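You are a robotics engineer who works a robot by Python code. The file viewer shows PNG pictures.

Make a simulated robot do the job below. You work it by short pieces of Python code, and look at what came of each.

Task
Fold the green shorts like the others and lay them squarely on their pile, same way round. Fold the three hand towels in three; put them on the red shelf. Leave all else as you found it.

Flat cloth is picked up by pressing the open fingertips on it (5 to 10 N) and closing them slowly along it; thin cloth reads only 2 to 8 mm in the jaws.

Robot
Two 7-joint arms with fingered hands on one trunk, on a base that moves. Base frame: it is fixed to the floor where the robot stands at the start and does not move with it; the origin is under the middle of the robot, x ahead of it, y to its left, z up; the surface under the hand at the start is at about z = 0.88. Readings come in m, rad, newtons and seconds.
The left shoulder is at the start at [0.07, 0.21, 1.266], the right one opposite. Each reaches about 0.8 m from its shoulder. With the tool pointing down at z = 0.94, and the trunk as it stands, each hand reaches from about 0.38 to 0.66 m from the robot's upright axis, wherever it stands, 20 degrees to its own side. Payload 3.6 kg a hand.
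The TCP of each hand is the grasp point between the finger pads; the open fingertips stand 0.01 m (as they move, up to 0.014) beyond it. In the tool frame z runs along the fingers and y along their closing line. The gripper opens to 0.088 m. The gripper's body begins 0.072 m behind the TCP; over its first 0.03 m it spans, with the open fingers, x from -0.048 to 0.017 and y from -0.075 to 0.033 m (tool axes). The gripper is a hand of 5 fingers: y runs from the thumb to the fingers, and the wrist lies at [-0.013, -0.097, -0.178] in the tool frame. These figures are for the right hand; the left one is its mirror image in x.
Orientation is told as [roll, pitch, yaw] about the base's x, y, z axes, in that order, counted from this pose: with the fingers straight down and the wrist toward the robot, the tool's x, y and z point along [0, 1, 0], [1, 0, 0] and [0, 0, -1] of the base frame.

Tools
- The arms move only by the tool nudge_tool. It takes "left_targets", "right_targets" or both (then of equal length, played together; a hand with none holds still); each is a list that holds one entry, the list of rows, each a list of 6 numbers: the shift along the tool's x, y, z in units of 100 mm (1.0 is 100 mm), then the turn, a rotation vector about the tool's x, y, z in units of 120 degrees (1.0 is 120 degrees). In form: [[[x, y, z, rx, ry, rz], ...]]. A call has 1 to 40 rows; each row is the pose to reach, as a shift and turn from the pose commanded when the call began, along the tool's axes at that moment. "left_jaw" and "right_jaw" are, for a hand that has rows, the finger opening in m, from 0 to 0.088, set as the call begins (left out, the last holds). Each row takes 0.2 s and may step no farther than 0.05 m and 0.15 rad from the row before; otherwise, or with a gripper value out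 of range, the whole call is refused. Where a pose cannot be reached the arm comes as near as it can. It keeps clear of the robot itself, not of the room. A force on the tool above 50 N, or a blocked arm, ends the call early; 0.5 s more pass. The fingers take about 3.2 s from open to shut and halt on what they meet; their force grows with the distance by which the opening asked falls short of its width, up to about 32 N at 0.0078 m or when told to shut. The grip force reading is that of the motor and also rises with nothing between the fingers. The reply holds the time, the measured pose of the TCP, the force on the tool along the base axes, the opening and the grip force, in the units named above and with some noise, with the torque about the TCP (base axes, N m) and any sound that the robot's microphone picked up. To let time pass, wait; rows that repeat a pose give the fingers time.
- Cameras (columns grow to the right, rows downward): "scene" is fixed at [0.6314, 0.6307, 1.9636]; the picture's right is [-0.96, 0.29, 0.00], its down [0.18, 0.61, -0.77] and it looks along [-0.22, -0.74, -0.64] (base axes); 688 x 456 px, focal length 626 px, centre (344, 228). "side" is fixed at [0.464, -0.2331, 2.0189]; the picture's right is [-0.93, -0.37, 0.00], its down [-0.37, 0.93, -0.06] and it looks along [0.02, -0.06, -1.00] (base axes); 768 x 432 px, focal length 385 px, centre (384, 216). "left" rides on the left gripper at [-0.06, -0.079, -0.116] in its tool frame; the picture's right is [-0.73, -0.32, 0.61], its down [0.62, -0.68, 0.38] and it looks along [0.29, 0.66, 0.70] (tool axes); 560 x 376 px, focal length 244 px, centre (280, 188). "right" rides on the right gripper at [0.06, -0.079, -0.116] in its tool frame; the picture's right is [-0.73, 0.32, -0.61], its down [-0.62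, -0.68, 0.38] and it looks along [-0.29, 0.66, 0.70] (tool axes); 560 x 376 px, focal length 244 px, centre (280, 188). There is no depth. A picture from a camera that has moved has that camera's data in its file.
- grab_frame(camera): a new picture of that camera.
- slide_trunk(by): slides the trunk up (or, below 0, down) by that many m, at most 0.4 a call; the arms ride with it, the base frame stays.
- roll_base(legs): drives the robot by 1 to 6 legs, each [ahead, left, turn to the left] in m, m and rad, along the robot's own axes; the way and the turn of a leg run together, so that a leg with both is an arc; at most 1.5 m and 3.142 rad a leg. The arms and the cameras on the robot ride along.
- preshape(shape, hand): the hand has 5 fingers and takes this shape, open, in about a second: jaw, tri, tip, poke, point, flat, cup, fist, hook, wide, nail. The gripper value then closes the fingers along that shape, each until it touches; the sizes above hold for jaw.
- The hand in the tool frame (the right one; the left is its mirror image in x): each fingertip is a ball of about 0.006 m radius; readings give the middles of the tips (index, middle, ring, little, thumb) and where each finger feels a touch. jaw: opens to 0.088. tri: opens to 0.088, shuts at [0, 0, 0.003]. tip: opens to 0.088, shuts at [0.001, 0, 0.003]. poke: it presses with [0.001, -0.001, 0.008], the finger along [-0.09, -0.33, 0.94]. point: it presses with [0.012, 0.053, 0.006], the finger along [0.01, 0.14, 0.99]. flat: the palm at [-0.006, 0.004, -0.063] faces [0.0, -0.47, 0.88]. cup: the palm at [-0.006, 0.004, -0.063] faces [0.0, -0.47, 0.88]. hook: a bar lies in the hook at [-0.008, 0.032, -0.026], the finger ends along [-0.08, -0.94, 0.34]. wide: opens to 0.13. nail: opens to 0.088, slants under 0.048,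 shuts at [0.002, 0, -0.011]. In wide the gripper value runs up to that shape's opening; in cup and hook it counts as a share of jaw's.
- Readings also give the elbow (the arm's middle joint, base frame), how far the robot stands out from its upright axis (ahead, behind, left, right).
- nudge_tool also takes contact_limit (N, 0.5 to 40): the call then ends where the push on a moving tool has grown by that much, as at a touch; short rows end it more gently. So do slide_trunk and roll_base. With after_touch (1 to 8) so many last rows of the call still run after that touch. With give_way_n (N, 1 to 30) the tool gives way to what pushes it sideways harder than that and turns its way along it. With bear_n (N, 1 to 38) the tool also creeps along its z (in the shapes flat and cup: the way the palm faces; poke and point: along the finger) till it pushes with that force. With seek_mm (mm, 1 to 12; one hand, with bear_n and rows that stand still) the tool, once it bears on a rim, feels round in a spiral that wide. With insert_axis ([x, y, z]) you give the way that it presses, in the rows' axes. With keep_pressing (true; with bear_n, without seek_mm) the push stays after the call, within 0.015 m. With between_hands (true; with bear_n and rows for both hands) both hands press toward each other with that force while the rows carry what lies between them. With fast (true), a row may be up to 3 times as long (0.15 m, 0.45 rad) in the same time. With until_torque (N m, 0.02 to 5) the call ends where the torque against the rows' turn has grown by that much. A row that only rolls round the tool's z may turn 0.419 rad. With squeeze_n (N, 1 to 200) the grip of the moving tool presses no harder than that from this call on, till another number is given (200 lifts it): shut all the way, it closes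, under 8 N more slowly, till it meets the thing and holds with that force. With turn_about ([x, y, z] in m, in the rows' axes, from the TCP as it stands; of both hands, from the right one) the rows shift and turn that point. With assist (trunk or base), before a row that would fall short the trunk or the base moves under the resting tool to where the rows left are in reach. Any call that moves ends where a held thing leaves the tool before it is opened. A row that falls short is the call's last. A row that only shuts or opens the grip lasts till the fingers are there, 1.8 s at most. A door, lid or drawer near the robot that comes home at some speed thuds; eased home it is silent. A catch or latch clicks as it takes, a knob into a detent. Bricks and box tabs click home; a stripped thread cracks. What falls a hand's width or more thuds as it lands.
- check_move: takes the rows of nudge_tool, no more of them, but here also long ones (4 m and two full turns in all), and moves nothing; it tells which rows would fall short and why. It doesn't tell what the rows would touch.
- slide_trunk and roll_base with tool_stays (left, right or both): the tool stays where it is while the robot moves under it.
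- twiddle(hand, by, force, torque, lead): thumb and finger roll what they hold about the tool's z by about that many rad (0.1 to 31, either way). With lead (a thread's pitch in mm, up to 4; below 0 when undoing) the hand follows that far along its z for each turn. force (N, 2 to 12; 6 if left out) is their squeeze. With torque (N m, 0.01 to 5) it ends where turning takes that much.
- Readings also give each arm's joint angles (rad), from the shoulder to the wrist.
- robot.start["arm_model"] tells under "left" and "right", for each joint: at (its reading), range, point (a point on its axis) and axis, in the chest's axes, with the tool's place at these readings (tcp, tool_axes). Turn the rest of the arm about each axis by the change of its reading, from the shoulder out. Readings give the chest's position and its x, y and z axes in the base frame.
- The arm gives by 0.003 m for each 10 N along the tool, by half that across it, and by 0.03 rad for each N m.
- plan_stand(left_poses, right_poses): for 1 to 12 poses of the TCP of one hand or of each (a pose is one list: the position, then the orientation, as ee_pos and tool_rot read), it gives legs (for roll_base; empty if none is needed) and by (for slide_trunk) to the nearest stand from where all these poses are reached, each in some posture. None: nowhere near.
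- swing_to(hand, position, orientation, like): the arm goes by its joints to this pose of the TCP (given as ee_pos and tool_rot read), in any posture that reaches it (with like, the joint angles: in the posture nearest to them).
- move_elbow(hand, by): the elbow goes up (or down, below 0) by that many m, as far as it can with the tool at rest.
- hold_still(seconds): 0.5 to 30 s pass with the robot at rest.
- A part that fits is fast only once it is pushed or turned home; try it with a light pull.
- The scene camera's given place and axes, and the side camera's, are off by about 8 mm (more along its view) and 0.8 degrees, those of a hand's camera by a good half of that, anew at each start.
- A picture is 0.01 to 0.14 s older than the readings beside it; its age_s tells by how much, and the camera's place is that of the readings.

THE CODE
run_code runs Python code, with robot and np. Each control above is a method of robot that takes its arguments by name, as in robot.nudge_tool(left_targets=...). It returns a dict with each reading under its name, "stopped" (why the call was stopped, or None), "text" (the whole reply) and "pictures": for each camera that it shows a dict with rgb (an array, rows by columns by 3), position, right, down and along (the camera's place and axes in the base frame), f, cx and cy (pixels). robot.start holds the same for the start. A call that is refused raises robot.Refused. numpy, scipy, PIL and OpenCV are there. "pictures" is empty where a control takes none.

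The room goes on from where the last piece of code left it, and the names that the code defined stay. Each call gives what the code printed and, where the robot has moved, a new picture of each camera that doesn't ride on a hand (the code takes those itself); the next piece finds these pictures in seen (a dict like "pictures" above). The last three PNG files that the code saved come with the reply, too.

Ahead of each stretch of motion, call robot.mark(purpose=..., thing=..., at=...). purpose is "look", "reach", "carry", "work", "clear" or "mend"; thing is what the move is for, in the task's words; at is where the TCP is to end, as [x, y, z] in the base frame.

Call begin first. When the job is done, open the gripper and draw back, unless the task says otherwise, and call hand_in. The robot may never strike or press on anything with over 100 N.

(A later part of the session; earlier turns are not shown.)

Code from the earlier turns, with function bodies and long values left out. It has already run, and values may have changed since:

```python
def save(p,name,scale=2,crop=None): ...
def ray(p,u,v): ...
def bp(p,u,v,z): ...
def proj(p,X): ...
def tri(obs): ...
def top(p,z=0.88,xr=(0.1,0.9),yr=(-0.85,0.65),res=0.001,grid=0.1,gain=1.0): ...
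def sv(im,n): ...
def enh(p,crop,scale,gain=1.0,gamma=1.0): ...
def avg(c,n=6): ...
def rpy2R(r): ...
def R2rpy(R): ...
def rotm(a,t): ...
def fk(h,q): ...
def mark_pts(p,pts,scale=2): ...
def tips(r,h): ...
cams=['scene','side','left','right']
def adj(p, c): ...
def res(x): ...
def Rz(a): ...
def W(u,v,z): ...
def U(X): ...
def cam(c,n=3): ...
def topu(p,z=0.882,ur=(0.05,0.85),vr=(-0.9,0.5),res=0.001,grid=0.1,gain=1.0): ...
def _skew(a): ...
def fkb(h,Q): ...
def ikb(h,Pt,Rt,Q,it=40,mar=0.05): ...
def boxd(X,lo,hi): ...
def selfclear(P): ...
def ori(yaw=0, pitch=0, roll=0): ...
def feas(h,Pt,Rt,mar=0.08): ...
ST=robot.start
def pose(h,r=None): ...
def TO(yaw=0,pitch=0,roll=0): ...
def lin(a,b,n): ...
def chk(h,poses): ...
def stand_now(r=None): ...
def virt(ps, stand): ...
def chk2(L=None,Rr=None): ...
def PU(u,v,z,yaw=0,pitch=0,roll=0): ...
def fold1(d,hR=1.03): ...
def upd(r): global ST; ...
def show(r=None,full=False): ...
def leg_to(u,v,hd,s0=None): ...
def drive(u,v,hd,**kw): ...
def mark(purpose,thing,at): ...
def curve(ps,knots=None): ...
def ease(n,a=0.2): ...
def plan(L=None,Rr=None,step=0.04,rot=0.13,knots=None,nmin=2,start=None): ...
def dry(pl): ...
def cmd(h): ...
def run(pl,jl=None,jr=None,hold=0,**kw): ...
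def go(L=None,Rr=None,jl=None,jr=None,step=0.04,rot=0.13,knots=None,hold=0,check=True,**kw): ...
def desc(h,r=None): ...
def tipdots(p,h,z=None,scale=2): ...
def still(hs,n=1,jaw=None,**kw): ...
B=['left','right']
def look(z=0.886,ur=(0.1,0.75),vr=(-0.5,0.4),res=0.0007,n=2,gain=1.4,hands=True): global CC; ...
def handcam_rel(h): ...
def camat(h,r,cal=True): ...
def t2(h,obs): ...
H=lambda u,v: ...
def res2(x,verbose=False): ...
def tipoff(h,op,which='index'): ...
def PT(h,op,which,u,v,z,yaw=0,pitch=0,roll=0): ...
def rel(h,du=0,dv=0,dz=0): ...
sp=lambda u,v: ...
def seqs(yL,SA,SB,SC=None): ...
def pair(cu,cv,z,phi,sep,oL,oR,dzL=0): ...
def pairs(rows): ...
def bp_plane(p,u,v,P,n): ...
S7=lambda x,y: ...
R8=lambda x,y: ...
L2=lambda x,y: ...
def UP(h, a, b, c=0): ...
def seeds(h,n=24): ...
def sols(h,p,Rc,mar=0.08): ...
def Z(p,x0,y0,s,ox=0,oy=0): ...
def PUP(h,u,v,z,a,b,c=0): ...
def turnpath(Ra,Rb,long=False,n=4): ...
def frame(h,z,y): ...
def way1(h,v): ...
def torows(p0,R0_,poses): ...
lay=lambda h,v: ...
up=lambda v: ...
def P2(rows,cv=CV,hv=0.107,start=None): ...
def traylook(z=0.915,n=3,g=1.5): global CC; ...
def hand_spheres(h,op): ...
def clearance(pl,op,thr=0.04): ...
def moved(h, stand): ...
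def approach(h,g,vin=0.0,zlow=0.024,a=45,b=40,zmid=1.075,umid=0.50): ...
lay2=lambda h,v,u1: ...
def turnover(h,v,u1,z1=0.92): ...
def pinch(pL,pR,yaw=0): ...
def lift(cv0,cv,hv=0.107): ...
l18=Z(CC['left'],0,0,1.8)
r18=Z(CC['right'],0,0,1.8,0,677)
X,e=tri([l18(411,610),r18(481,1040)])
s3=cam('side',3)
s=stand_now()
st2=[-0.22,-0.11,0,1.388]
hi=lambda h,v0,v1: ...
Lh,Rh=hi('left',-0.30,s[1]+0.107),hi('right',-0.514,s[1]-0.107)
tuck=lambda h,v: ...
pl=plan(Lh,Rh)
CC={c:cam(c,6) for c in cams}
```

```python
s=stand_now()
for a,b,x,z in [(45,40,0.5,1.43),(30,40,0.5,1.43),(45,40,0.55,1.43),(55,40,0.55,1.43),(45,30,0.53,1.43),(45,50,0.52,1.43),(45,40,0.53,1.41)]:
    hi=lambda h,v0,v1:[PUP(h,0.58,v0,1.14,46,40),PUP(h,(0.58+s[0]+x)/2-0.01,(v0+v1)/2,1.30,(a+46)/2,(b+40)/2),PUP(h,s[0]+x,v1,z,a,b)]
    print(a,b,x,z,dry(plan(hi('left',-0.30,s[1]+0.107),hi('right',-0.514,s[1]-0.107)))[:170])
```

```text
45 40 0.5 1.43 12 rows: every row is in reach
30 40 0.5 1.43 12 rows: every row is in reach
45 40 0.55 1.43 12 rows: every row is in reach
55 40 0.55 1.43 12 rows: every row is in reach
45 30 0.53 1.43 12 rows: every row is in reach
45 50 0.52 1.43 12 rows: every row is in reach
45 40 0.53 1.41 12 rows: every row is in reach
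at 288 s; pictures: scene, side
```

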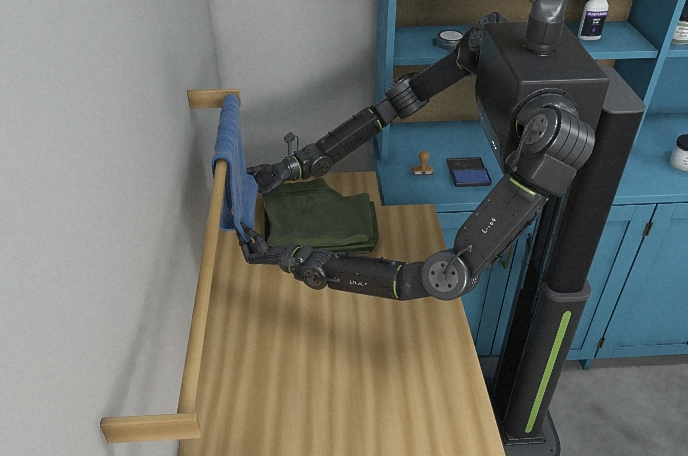

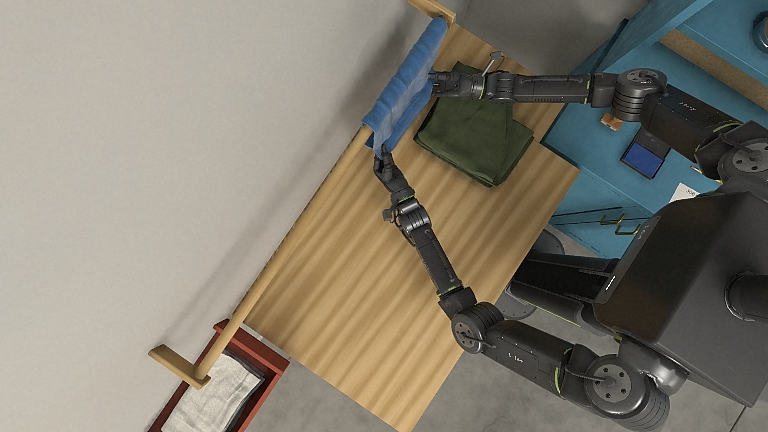

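```python
mark('carry','blue hand towel',(0.486,s[1],1.43))
go([PUP('left',0.555,-0.298,1.11,46,40)],[PUP('right',0.555,-0.512,1.11,46,40)],step=0.035);show()
CC={c:cam(c,2) for c in ['left','right']}
sv(np.vstack([enh(CC['left'],(0,0,560,376),1.4,1.3),enh(CC['right'],(0,0,560,376),1.4,1.2)]),'a.png')
```

```text
t 289.8 stopped: None stand [-0.024 -0.343 -0.105  1.387]
  L uvz=[0.5553, -0.2973, 1.1105] ypr=[0.3, -45.9, -139.8] F=[-1.1, 1.8, -3.0] open=0.0 grip=31.8 q=[0.19, 0.31, -0.55, 1.6, 0.48, -0.03, 2.56] elb=[0.12, -0.05, 1.1]
  R uvz=[0.5553, -0.5126, 1.1106] ypr=[0.0, -46.2, 140.2] F=[-4.3, -1.1, -6.2] open=0.0 grip=31.8 q=[0.29, 0.75, -0.75, 1.6, 0.86, 0.21, 2.58] elb=[0.13, -0.75, 1.16]
   > left joints allow a turn about the tool's z of: [0.873, -0.524]
   > right joints allow a turn about the tool's z of: [0.175, -1.745]
at 290 s; pictures: scene, side, a.png
```

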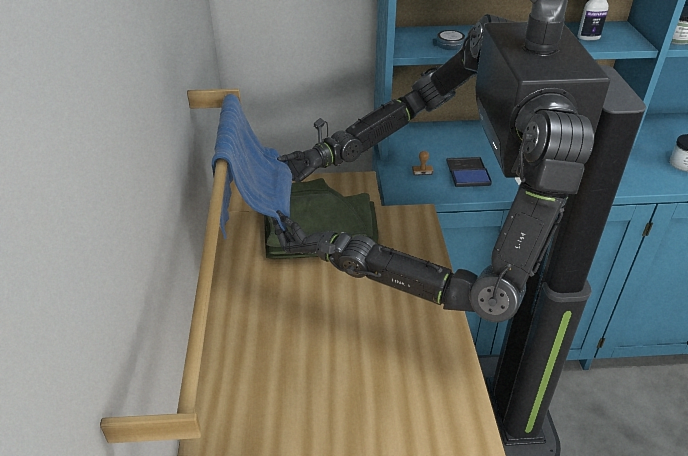

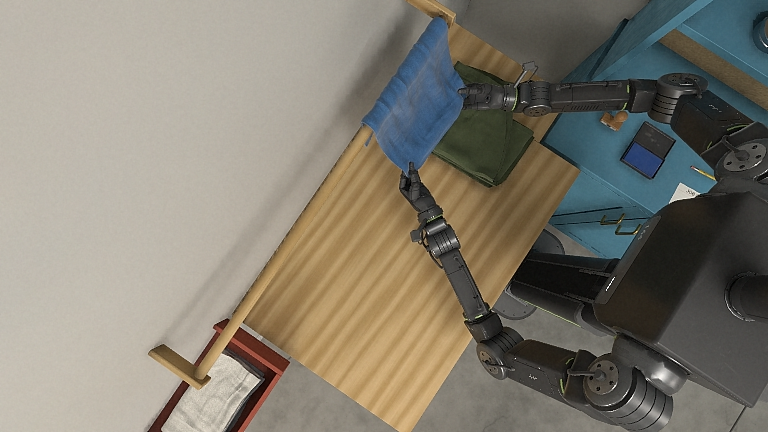

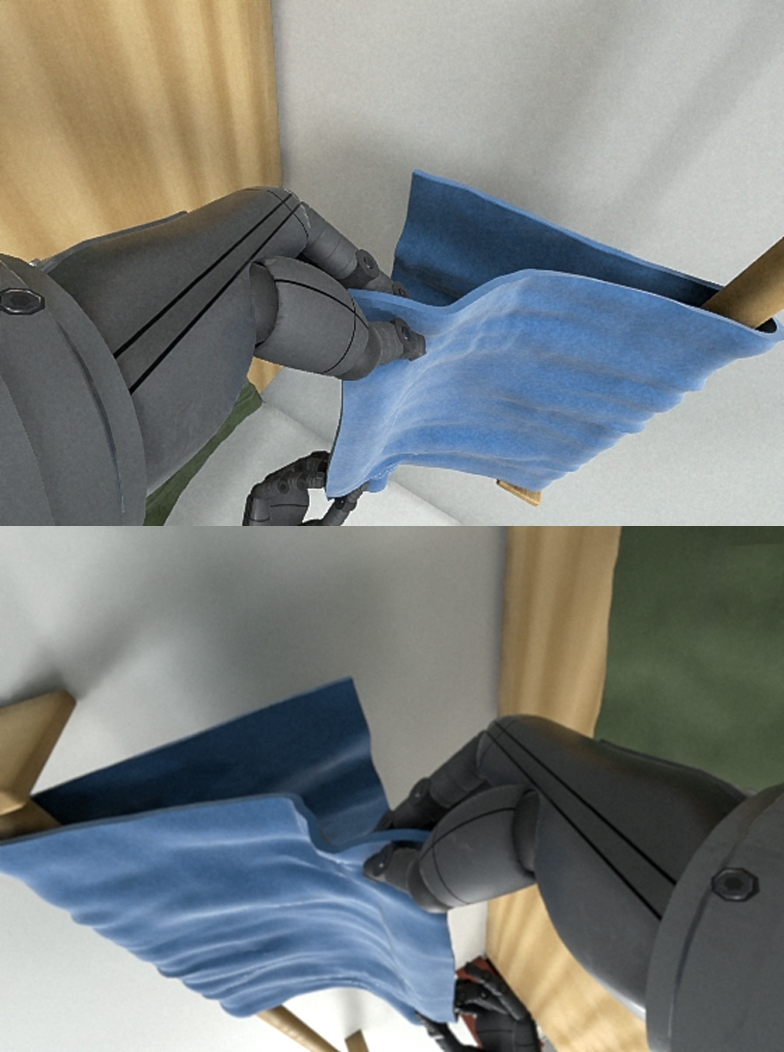

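```python
s=stand_now()
hi=lambda h,v0,v1:[PUP(h,0.49,v0*0.35+v1*0.65,1.26,46,35),PUP(h,s[0]+0.515,v1,1.43,46,32)]
pl=plan(hi('left',-0.298,s[1]+0.107),hi('right',-0.512,s[1]-0.107));t=dry(pl);print(t)
Ac=np.array(ST['chest axes']).T;pc=np.array(ST['chest position'])
key=[k for k in ST if k.startswith('right_joint') and 'allow' not in k][0]
Q=np.array([ST[key]]);E=[]
for p,R in pl['right']:
    Q,err,P=ikb('right',(Ac.T@(p-pc))[None],(Ac.T@R)[None],Q,it=15);E.append(U(pc+Ac@P[0,3]).round(2))
print(np.array(E).T)
assert 'every row' in t and np.array(E)[:,1].min()>-0.78
run(pl);show()
```

```text
11 rows: every row is in reach
[[ 0.12  0.09  0.07  0.06  0.06  0.07  0.1   0.12  0.16  0.19  0.2 ]
 [-0.74 -0.73 -0.7  -0.67 -0.64 -0.62 -0.61 -0.59 -0.58 -0.58 -0.57]
 [ 1.16  1.14  1.12  1.1   1.09  1.09  1.09  1.09  1.1   1.11  1.12]]
t 294.7 stopped: None stand [-0.024 -0.343 -0.105  1.388]
  L uvz=[0.4916, -0.2335, 1.4305] ypr=[-0.5, -46.2, -148.4] F=[-0.8, 2.0, -3.3] open=0.0 grip=31.3 q=[0.44, 0.15, -0.14, 2.43, 0.39, -1.2, 2.84] elb=[0.2, -0.09, 1.12]
  R uvz=[0.4891, -0.4488, 1.4299] ypr=[-0.2, -45.7, 147.8] F=[-4.4, -1.1, -7.4] open=0.0 grip=32.2 q=[0.43, 0.13, -0.14, 2.44, 0.37, -1.2, 2.82] elb=[0.2, -0.59, 1.12]
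   > left joints allow a turn about the tool's z of: [1.396, -0.524]
   > right joints allow a turn about the tool's z of: [0.524, -1.396]
at 295 s; pictures: scene, side
```

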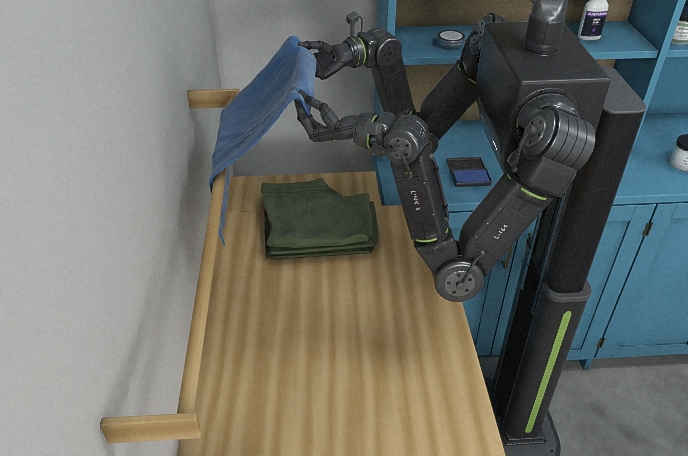

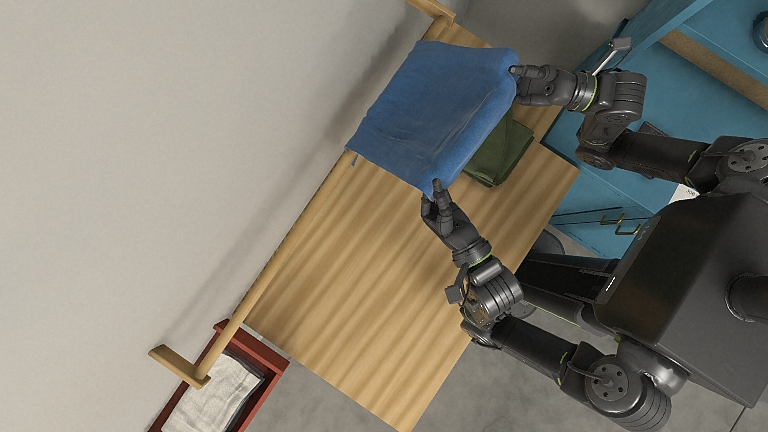

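```python
st2=[-0.22,-0.09,0,1.388]
mark('carry','blue hand towel',(0.295,-0.09,1.43))
drive(*st2[:3]);show()
CC={c:cam(c,2) for c in cams}
sv(enh(CC['scene'],(250,30,560,400),2.5,1.3),'a.png')
```

```text
t 297.7 stopped: None stand [-0.227 -0.092 -0.162  1.388]
  L uvz=[0.295, 0.0163, 1.4297] ypr=[-0.5, -46.2, -148.4] F=[-1.7, 1.8, -3.2] open=0.0 grip=31.9 q=[0.44, 0.14, -0.14, 2.43, 0.39, -1.19, 2.84] elb=[0.0, 0.16, 1.12]
  R uvz=[0.2928, -0.1979, 1.4297] ypr=[-0.1, -45.7, 147.9] F=[-5.0, -1.4, -7.1] open=0.0 grip=32.2 q=[0.44, 0.12, -0.14, 2.44, 0.37, -1.2, 2.82] elb=[0.0, -0.34, 1.12]
at 298 s; pictures: scene, side, a.png
```

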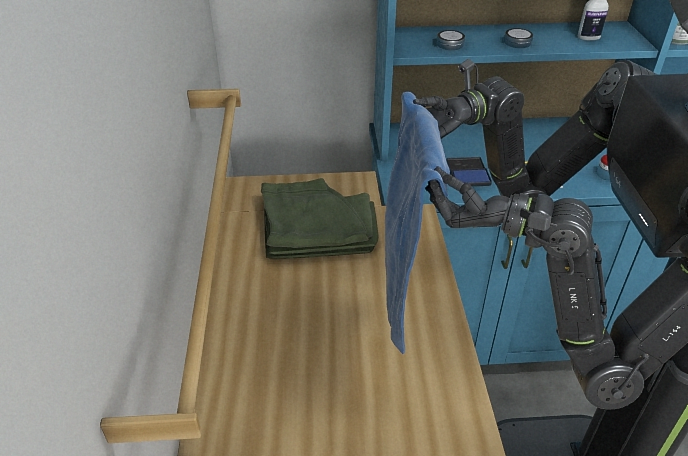

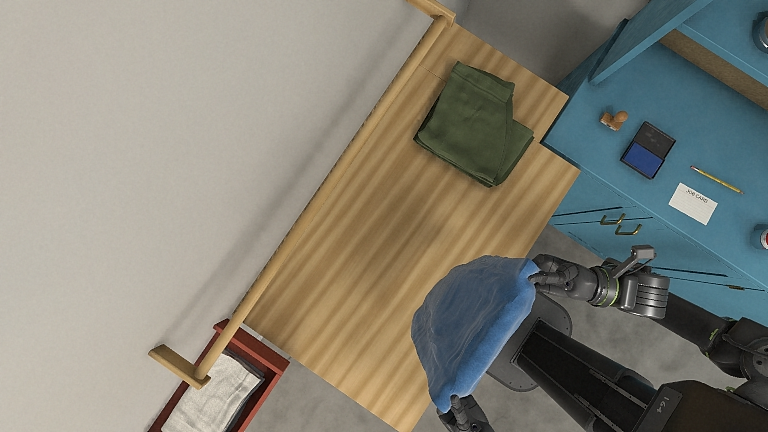

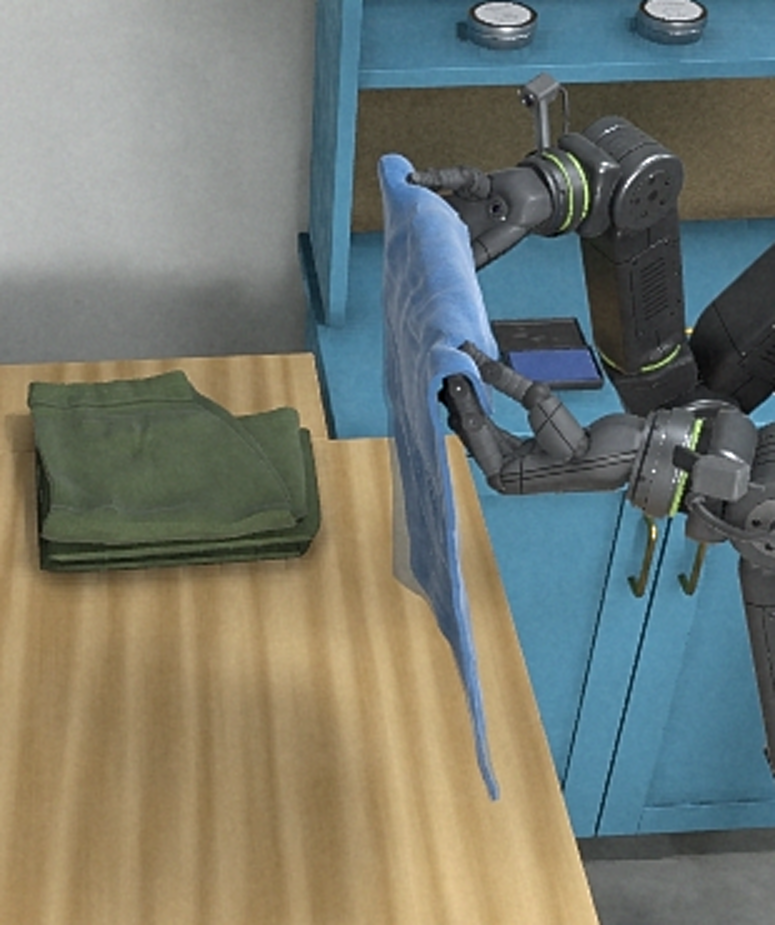

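```python
cvB=-0.091
tuck=lambda h,v:[PUP(h,0.345,v,1.35,55,35),PUP(h,0.375,v,1.295,62,37),PUP(h,0.478,v,1.195,76,40),PUP(h,0.455,v,1.15,83,40),PUP(h,0.31,v,1.035,103,40),PUP(h,0.18,v,0.935,125,40)]
pl=plan(tuck('left',cvB+0.107),tuck('right',cvB-0.107),step=0.028,rot=0.12);print(dry(pl),clearance(pl,0))
import time
ims=[]
for k in range(4):
    ims.append(enh(robot.grab_frame(camera='scene')['pictures']['scene'],(340,70,480,380),2,1.3));time.sleep(0.3)
sv(np.hstack(ims),'a.png')
```

```text
34 rows: every row is in reach {('left', 'table'): (0.038, 33), ('right', 'table'): (0.038, 33)}
at 302 s; pictures: scene, side, a.png
```

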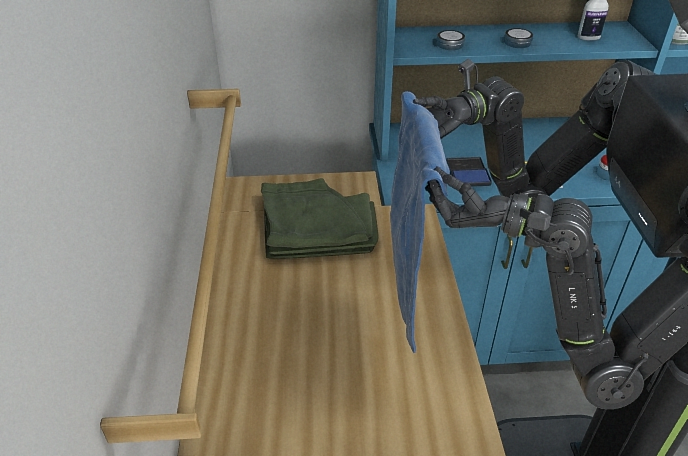

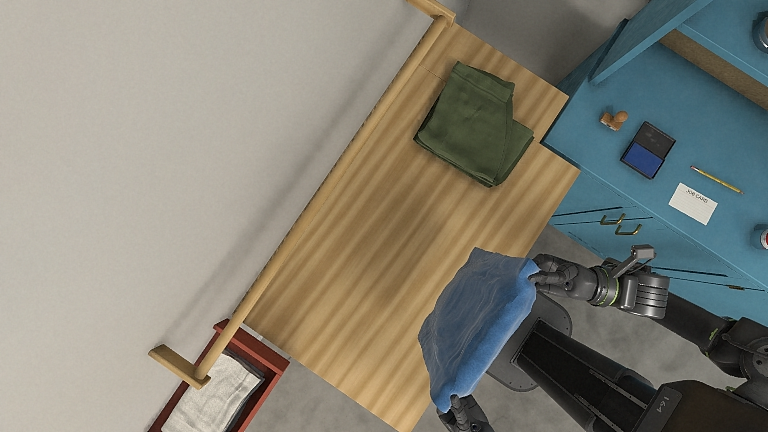

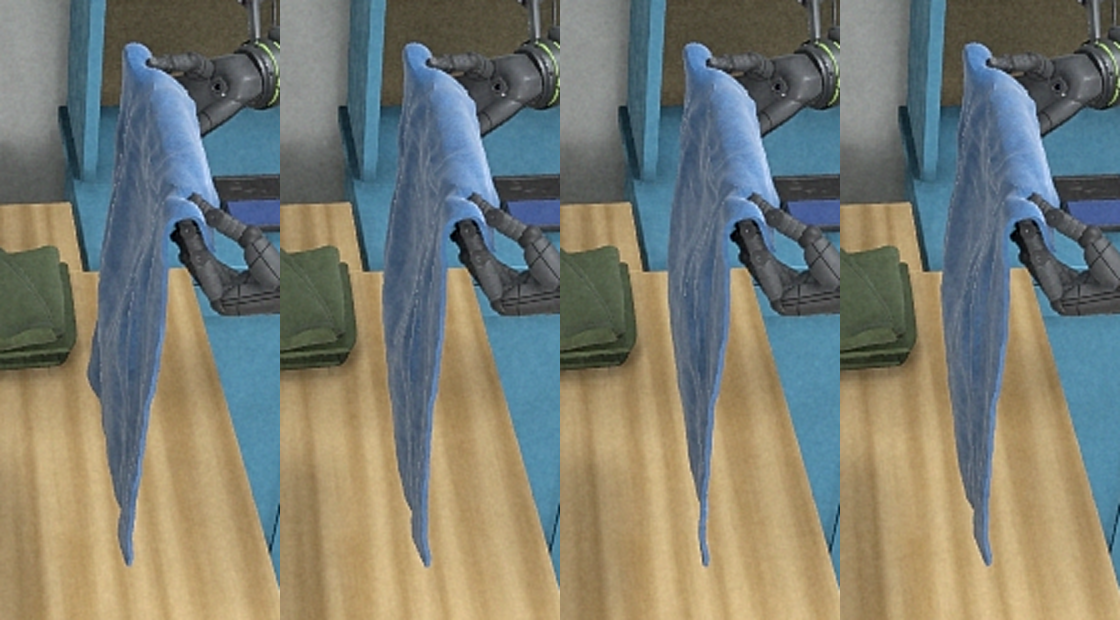

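```python
mark('carry','blue hand towel',(0.18,cvB,0.935))
tuck=lambda h,v:[PUP(h,0.345,v,1.345,55,35),PUP(h,0.378,v,1.283,63,37),PUP(h,0.478,v,1.185,77,40),PUP(h,0.455,v,1.143,84,40),PUP(h,0.31,v,1.03,103,40),PUP(h,0.18,v,0.935,125,40)]
go(tuck('left',cvB+0.107),tuck('right',cvB-0.107),step=0.028,rot=0.12);show()
look(z=0.884,ur=(0.08,0.75),vr=(-0.45,0.25),res=0.0008,gain=1.3,hands=False)
```

```text
t 309.2 stopped: None stand [-0.227 -0.092 -0.162  1.388]
  L uvz=[0.1797, 0.0161, 0.9351] ypr=[-179.8, -55.1, 39.9] F=[0.5, 0.5, 0.1] open=0.0 grip=31.6 q=[-0.14, 0.3, -0.23, 1.9, 0.72, -1.36, 2.92] elb=[-0.17, 0.2, 1.09]
  R uvz=[0.1798, -0.1974, 0.9356] ypr=[179.9, -55.2, -40.0] F=[0.1, -1.1, -1.6] open=0.0 grip=32.0 q=[-0.13, 0.34, -0.27, 1.9, 0.74, -1.33, 2.94] elb=[-0.16, -0.39, 1.09]
   > left joints allow a turn about the tool's z of: [2.094, -0.175]
   > right joints allow a turn about the tool's z of: [0.175, -2.094]
at 309 s; pictures: scene, side, c.png
```

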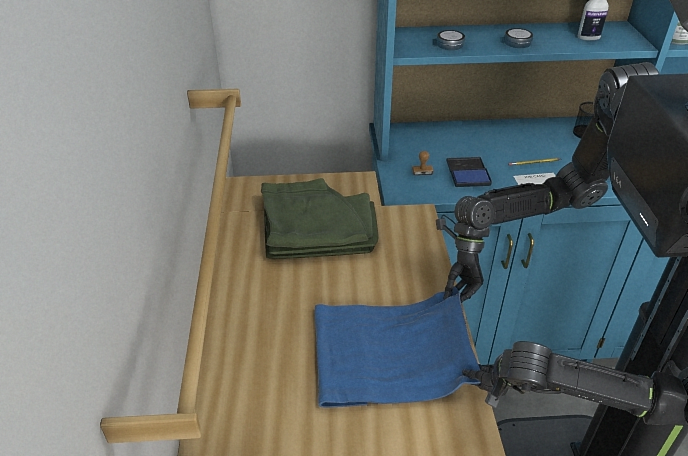

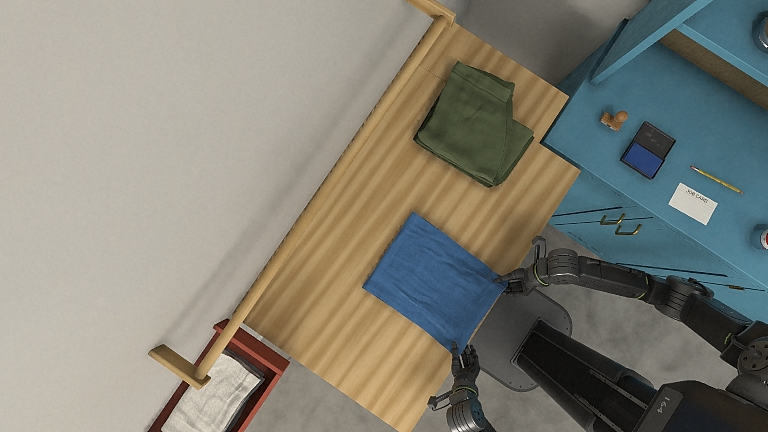

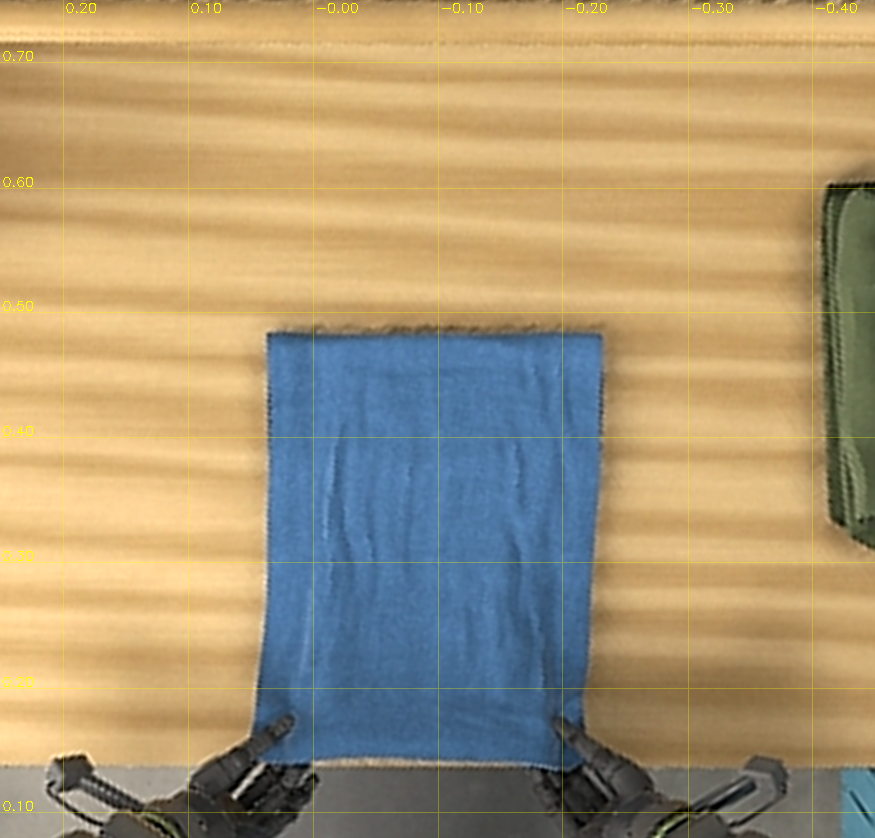

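```python
mark('clear','blue hand towel',(0.145,cvB,0.94))
still(B,1,jaw=0.044)
mark('reach','blue hand towel',(0.283,-0.095,0.893))
go(turnover('left',0.011,0.283),turnover('right',-0.202,0.283),step=0.04,rot=0.145,knots=[0,1.0,2.1,3.1,4.1,5.2])
show()
CC={c:cam(c,3) for c in cams}
ims=[topu(CC[c],0.884,gain=1.3,ur=(0.08,0.55),vr=(-0.28,0.1),res=0.001,grid=0.05) for c in ['scene','side','left','right']]
sv(np.hstack(ims),'a.png')
```

```text
t 317.0 stopped: None stand [-0.227 -0.092 -0.162  1.388]
  L uvz=[0.2833, 0.0105, 0.9194] ypr=[-0.2, -0.2, -0.1] F=[0.0, -0.1, 0.9] open=0.0441 grip=0.1 q=[1.0, 0.56, -1.76, 1.62, 0.29, -1.03, 1.58] elb=[0.08, 0.26, 1.24]
  R uvz=[0.2831, -0.2028, 0.9195] ypr=[0.0, -0.0, -0.2] F=[-0.1, -0.6, 0.1] open=0.0445 grip=0.0 q=[0.99, 0.59, -1.75, 1.64, 0.28, -1.02, 1.57] elb=[0.07, -0.45, 1.23]
   > left joints allow a turn about the tool's z of: [1.047, -1.92]
   > right joints allow a turn about the tool's z of: [1.92, -1.047]
at 317 s; pictures: scene, side, a.png
```

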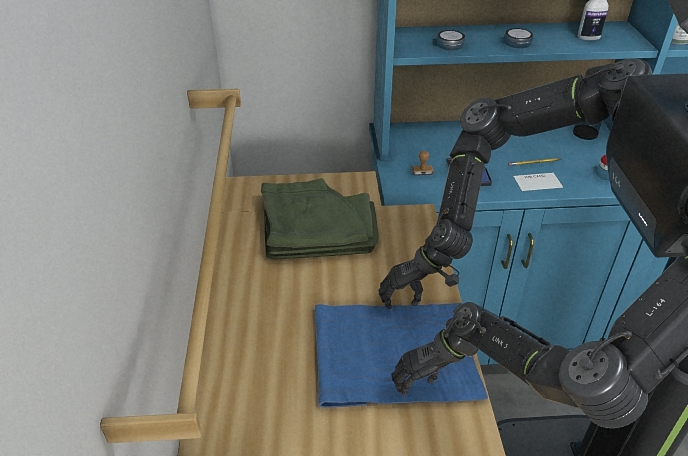

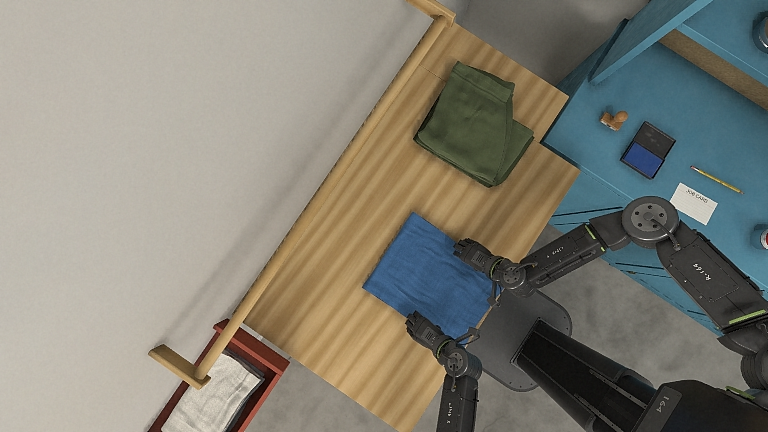

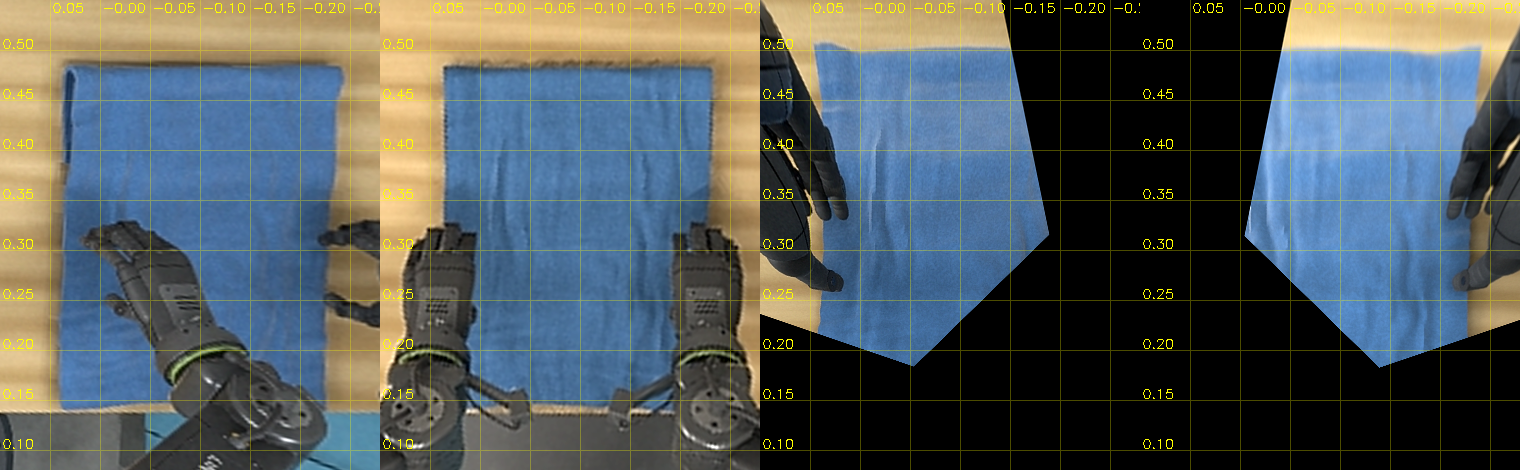

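```python
pinch((0.284,0.011),(0.281,-0.202),0)
CC={c:cam(c,2) for c in cams}
sv(np.vstack([enh(CC['left'],(0,0,560,376),1.3,1.4),enh(CC['right'],(0,0,560,376),1.3,1.3)]),'a.png')
```

```text
t 324.0 stopped: None stand [-0.227 -0.092 -0.162  1.388]
  L uvz=[0.2835, 0.0108, 0.8906] ypr=[-0.2, 0.2, -0.2] F=[0.8, -0.7, 5.0] open=0.0 grip=31.7 q=[0.94, 0.52, -1.76, 1.52, 0.23, -0.96, 1.6] elb=[0.07, 0.25, 1.22]
  R uvz=[0.2805, -0.2009, 0.8938] ypr=[0.0, -0.0, -0.1] F=[-1.0, -0.4, 6.6] open=0.0 grip=31.7 q=[0.93, 0.55, -1.74, 1.55, 0.23, -0.98, 1.58] elb=[0.07, -0.44, 1.22]
   > left_mean force: [0.63, -0.67, 4.88]
   > right_mean force: [-0.92, 0.0, 6.7]
   > left joints allow a turn about the tool's z of: [2.269, -1.92]
   > right joints allow a turn about the tool's z of: [1.92, -2.269]
at 324 s; pictures: scene, side, a.png
```

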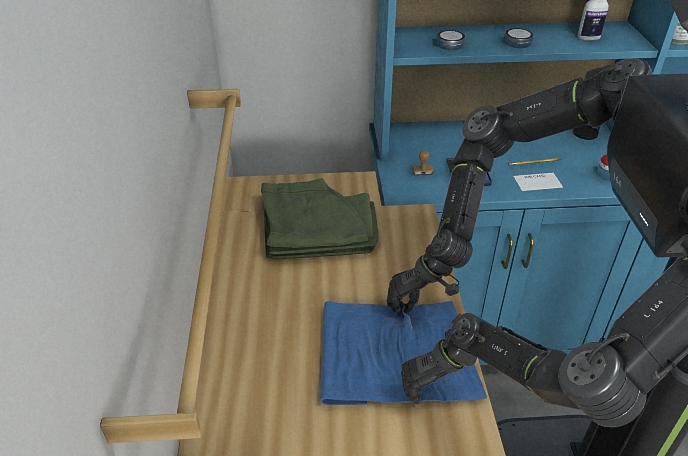

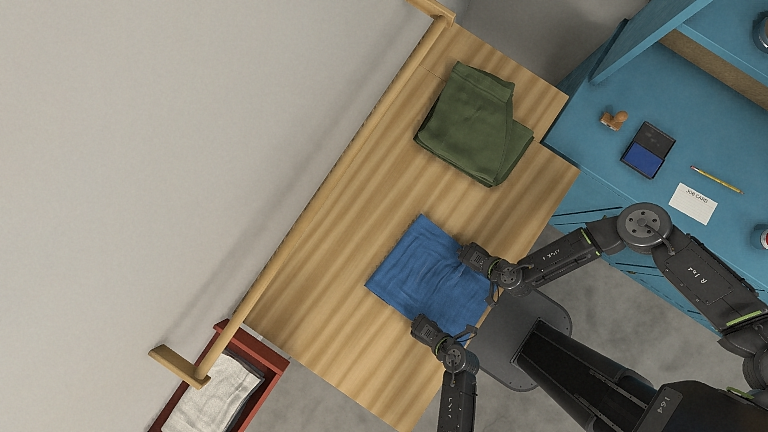

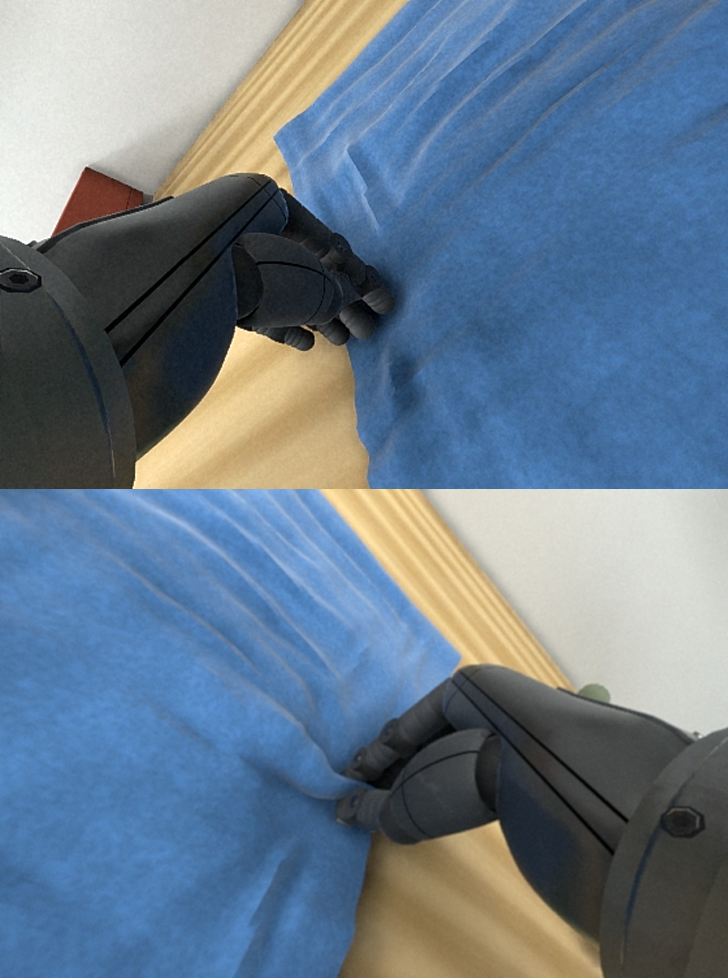

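```python
print(ST['left_fingertips'],ST['right_fingertips'])
mark('mend','blue hand towel',(0.284,0.011,0.908))
go([PU(0.284,0.011,0.910)],None,jl=0.05,step=0.01,hold=6);show();print(ST['left_fingertips'])
CC={c:cam(c,3) for c in cams}
ims=[topu(CC[c],0.884,gain=1.4,ur=(0.08,0.55),vr=(-0.28,0.1),res=0.001,grid=0.05) for c in ['scene','side','left']]
sv(np.hstack(ims),'a.png');sv(enh(CC['left'],(0,0,560,376),1.5,1.4),'b.png')
```

```text
[[-0.0047, -0.0022, 0.0018], [0.0095, -0.007, -0.0003], [0.0226, -0.0021, -0.0004], [0.0362, 0.0001, -0.0105], [0.0012, 0.0133, -0.0031]] [[0.0061, 0.0058, 0.0038], [-0.0078, 0.0051, 0.0044], [-0.023, -0.0011, 0.0005], [-0.0352, -0.0001, -0.0098], [-0.0001, -0.0092, 0.0028]]
t 327.6 stopped: None stand [-0.227 -0.092 -0.162  1.388]
  L uvz=[0.2844, 0.0112, 0.9075] ypr=[0.2, -0.2, 0.2] F=[-0.3, 0.0, 0.0] open=0.05 grip=0.1 q=[0.96, 0.55, -1.74, 1.57, 0.27, -1.01, 1.58] elb=[0.07, 0.25, 1.23]
  R uvz=[0.2806, -0.2009, 0.8938] ypr=[0.0, -0.0, -0.2] F=[-1.2, -0.3, 6.9] open=0.0 grip=32.2 q=[0.93, 0.55, -1.74, 1.55, 0.23, -0.98, 1.58] elb=[0.07, -0.44, 1.22]
   > left_mean force: [-0.1, -0.23, 0.36]
   > right_mean force: [-1.23, -0.17, 6.79]
   > left joints allow a turn about the tool's z of: [1.047, -1.92]
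[[-0.0048, 0.0311, 0.0031], [0.0117, 0.0332, 0.004], [0.023, 0.0309, 0.0004], [0.0367, 0.0337, -0.0104], [0.0, -0.0315, 0.0011]]
at 328 s; pictures: scene, side, a.png, b.png
```

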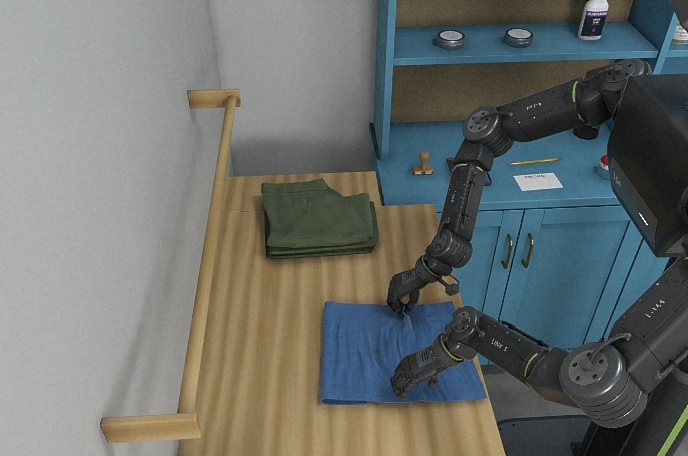

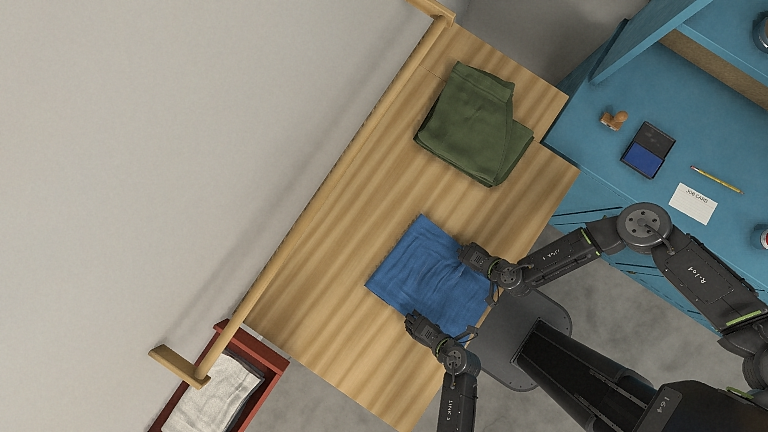

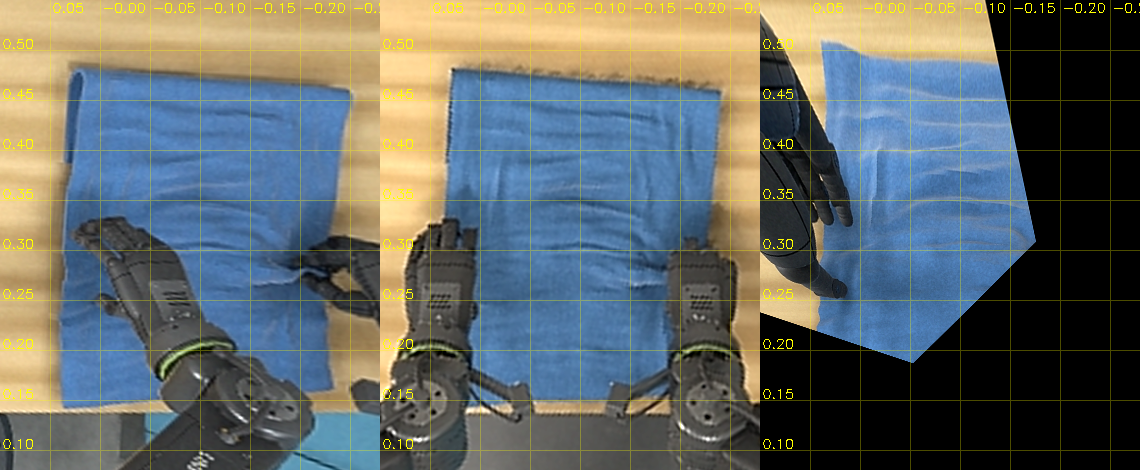

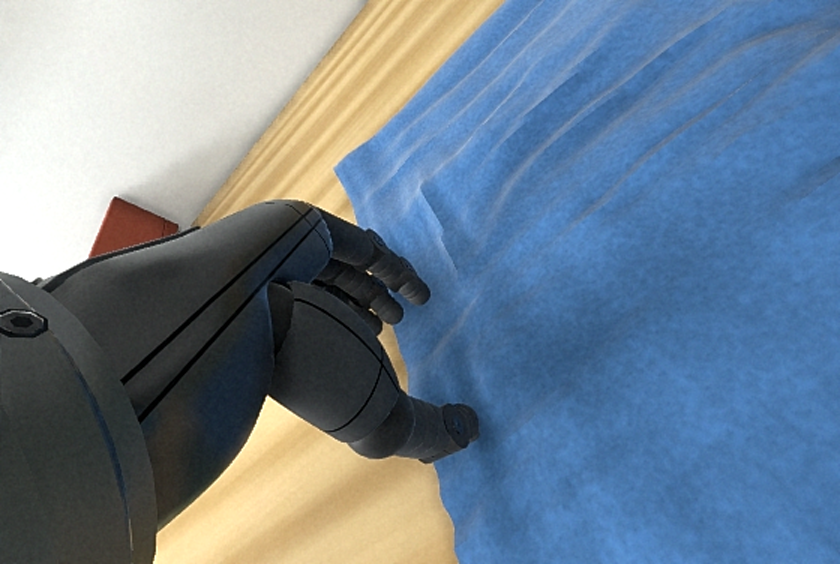

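```python
mark('mend','blue hand towel',(0.285,0.008,0.893))
go([PU(0.285,0.008,0.898)],None,step=0.01)
still(['left'],5,bear_n=8.5);show()
still(['left'],4,jaw=0,bear_n=8.5);show();print(ST['left_fingertips'])
CC={c:cam(c,2) for c in ['left','right']}
sv(np.vstack([enh(CC['left'],(0,0,560,376),1.3,1.4),enh(CC['right'],(0,0,560,376),1.3,1.3)]),'a.png')
```

```text
t 330.2 stopped: None stand [-0.227 -0.092 -0.162  1.388]
  L uvz=[0.2863, 0.0084, 0.8925] ypr=[0.3, 0.1, 0.3] F=[1.8, -0.1, 5.4] open=0.0335 grip=1.6 q=[0.93, 0.52, -1.74, 1.51, 0.24, -0.98, 1.58] elb=[0.07, 0.25, 1.22]
  R uvz=[0.2805, -0.2009, 0.8938] ypr=[0.0, -0.0, -0.1] F=[-1.0, -0.2, 6.9] open=0.0 grip=31.9 q=[0.93, 0.55, -1.74, 1.55, 0.23, -0.98, 1.58] elb=[0.07, -0.44, 1.22]
   > left_mean force: [0.67, -0.05, 3.59]
   > right_mean force: [-1.02, -0.11, 6.73]
   > left joints allow a turn about the tool's z of: [2.094, -1.92]
t 331.9 stopped: None stand [-0.227 -0.092 -0.162  1.388]
  L uvz=[0.2862, 0.0074, 0.8914] ypr=[0.2, 0.3, 0.0] F=[0.7, -1.2, 9.6] open=0.007 grip=32.1 q=[0.93, 0.51, -1.74, 1.51, 0.23, -0.97, 1.59] elb=[0.07, 0.24, 1.22]
  R uvz=[0.2805, -0.2011, 0.8939] ypr=[0.0, 0.1, -0.1] F=[-0.3, 0.1, 6.6] open=0.0 grip=32.0 q=[0.93, 0.55, -1.74, 1.54, 0.23, -0.97, 1.58] elb=[0.07, -0.44, 1.22]
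   > left_mean force: [-0.03, -0.98, 9.29]
   > right_mean force: [-0.19, 0.05, 6.3]
   > left joints allow a turn about the tool's z of: [2.094, -1.92]
[[-0.0054, 0.0097, 0.0029], [0.0102, 0.0081, 0.002], [0.0236, 0.0048, 0.0007], [0.0355, 0.006, -0.0101], [-0.0025, 0.0, -0.002]]
at 332 s; pictures: scene, side, a.png
```

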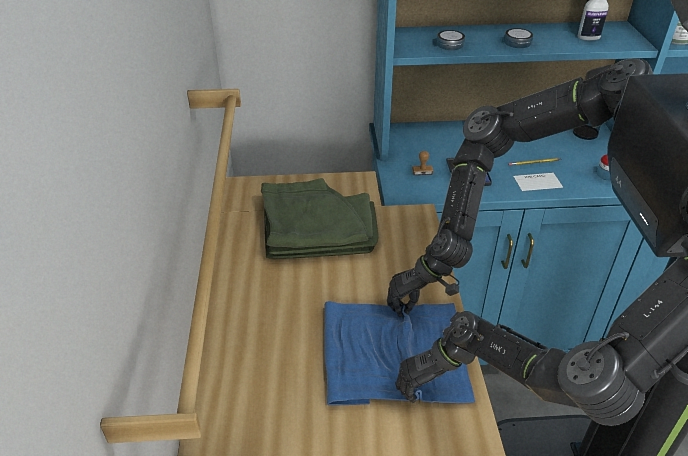

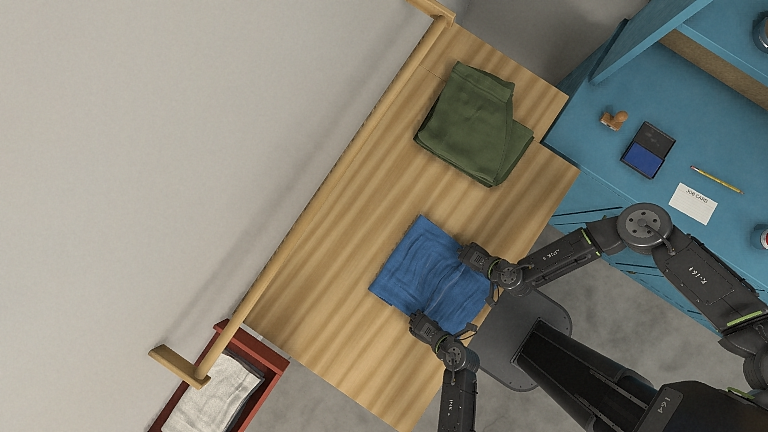

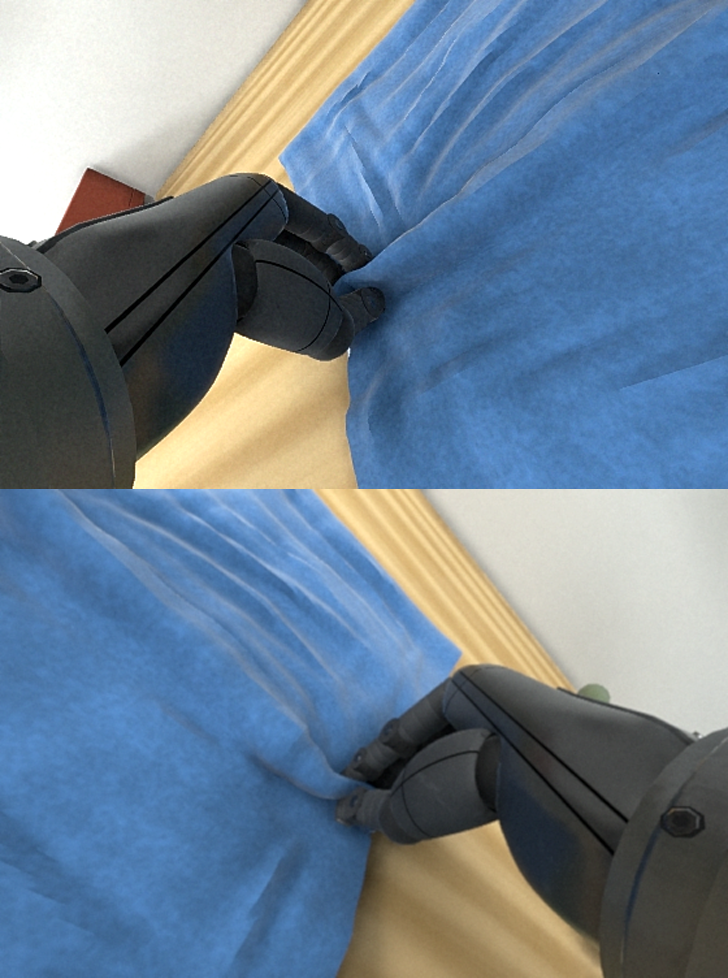

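```python
mark('work','blue hand towel',(0.31,-0.092,1.29))
s=stand_now();hvB=0.105
f=lambda h,sg:[rel(h,0.004,0,0.055),PU(s[0]+0.535,-0.095+sg*hvB,1.12,0,13),PU(s[0]+0.545,s[1]+sg*hvB,1.287,0,27)]
go(f('left',1),f('right',-1),step=0.035);show();print(ST['left_fingertips'])
CC={c:cam(c,2) for c in cams};G6=dict(CC)
sv(enh(CC['scene'],(320,100,560,420),3,1.4),'c.png')
sv(np.vstack([enh(CC['left'],(0,0,560,376),1.3,1.4),enh(CC['right'],(0,0,560,376),1.3,1.3)]),'a.png')
```

```text
t 335.9 stopped: None stand [-0.227 -0.092 -0.162  1.388]
  L uvz=[0.3195, 0.0125, 1.2835] ypr=[-0.3, 26.7, 0.0] F=[0.2, 0.5, -0.4] open=0.0022 grip=32.7 q=[1.86, 0.75, -1.84, 2.23, 0.56, -1.38, 1.68] elb=[0.08, 0.31, 1.45]
  R uvz=[0.3205, -0.1992, 1.2838] ypr=[0.1, 26.8, 0.1] F=[-0.1, 0.2, -0.5] open=0.0 grip=32.5 q=[1.8, 0.77, -1.78, 2.23, 0.54, -1.39, 1.64] elb=[0.08, -0.49, 1.44]
   > left joints allow a turn about the tool's z of: [1.047, -1.745]
   > right joints allow a turn about the tool's z of: [1.745, -1.047]
[[-0.0073, 0.0108, 0.004], [0.0059, 0.0078, 0.0039], [0.0228, 0.0007, 0.0001], [0.035, 0.0027, -0.0102], [-0.0037, 0.001, -0.0008]]
at 336 s; pictures: scene, side, c.png, a.png
```

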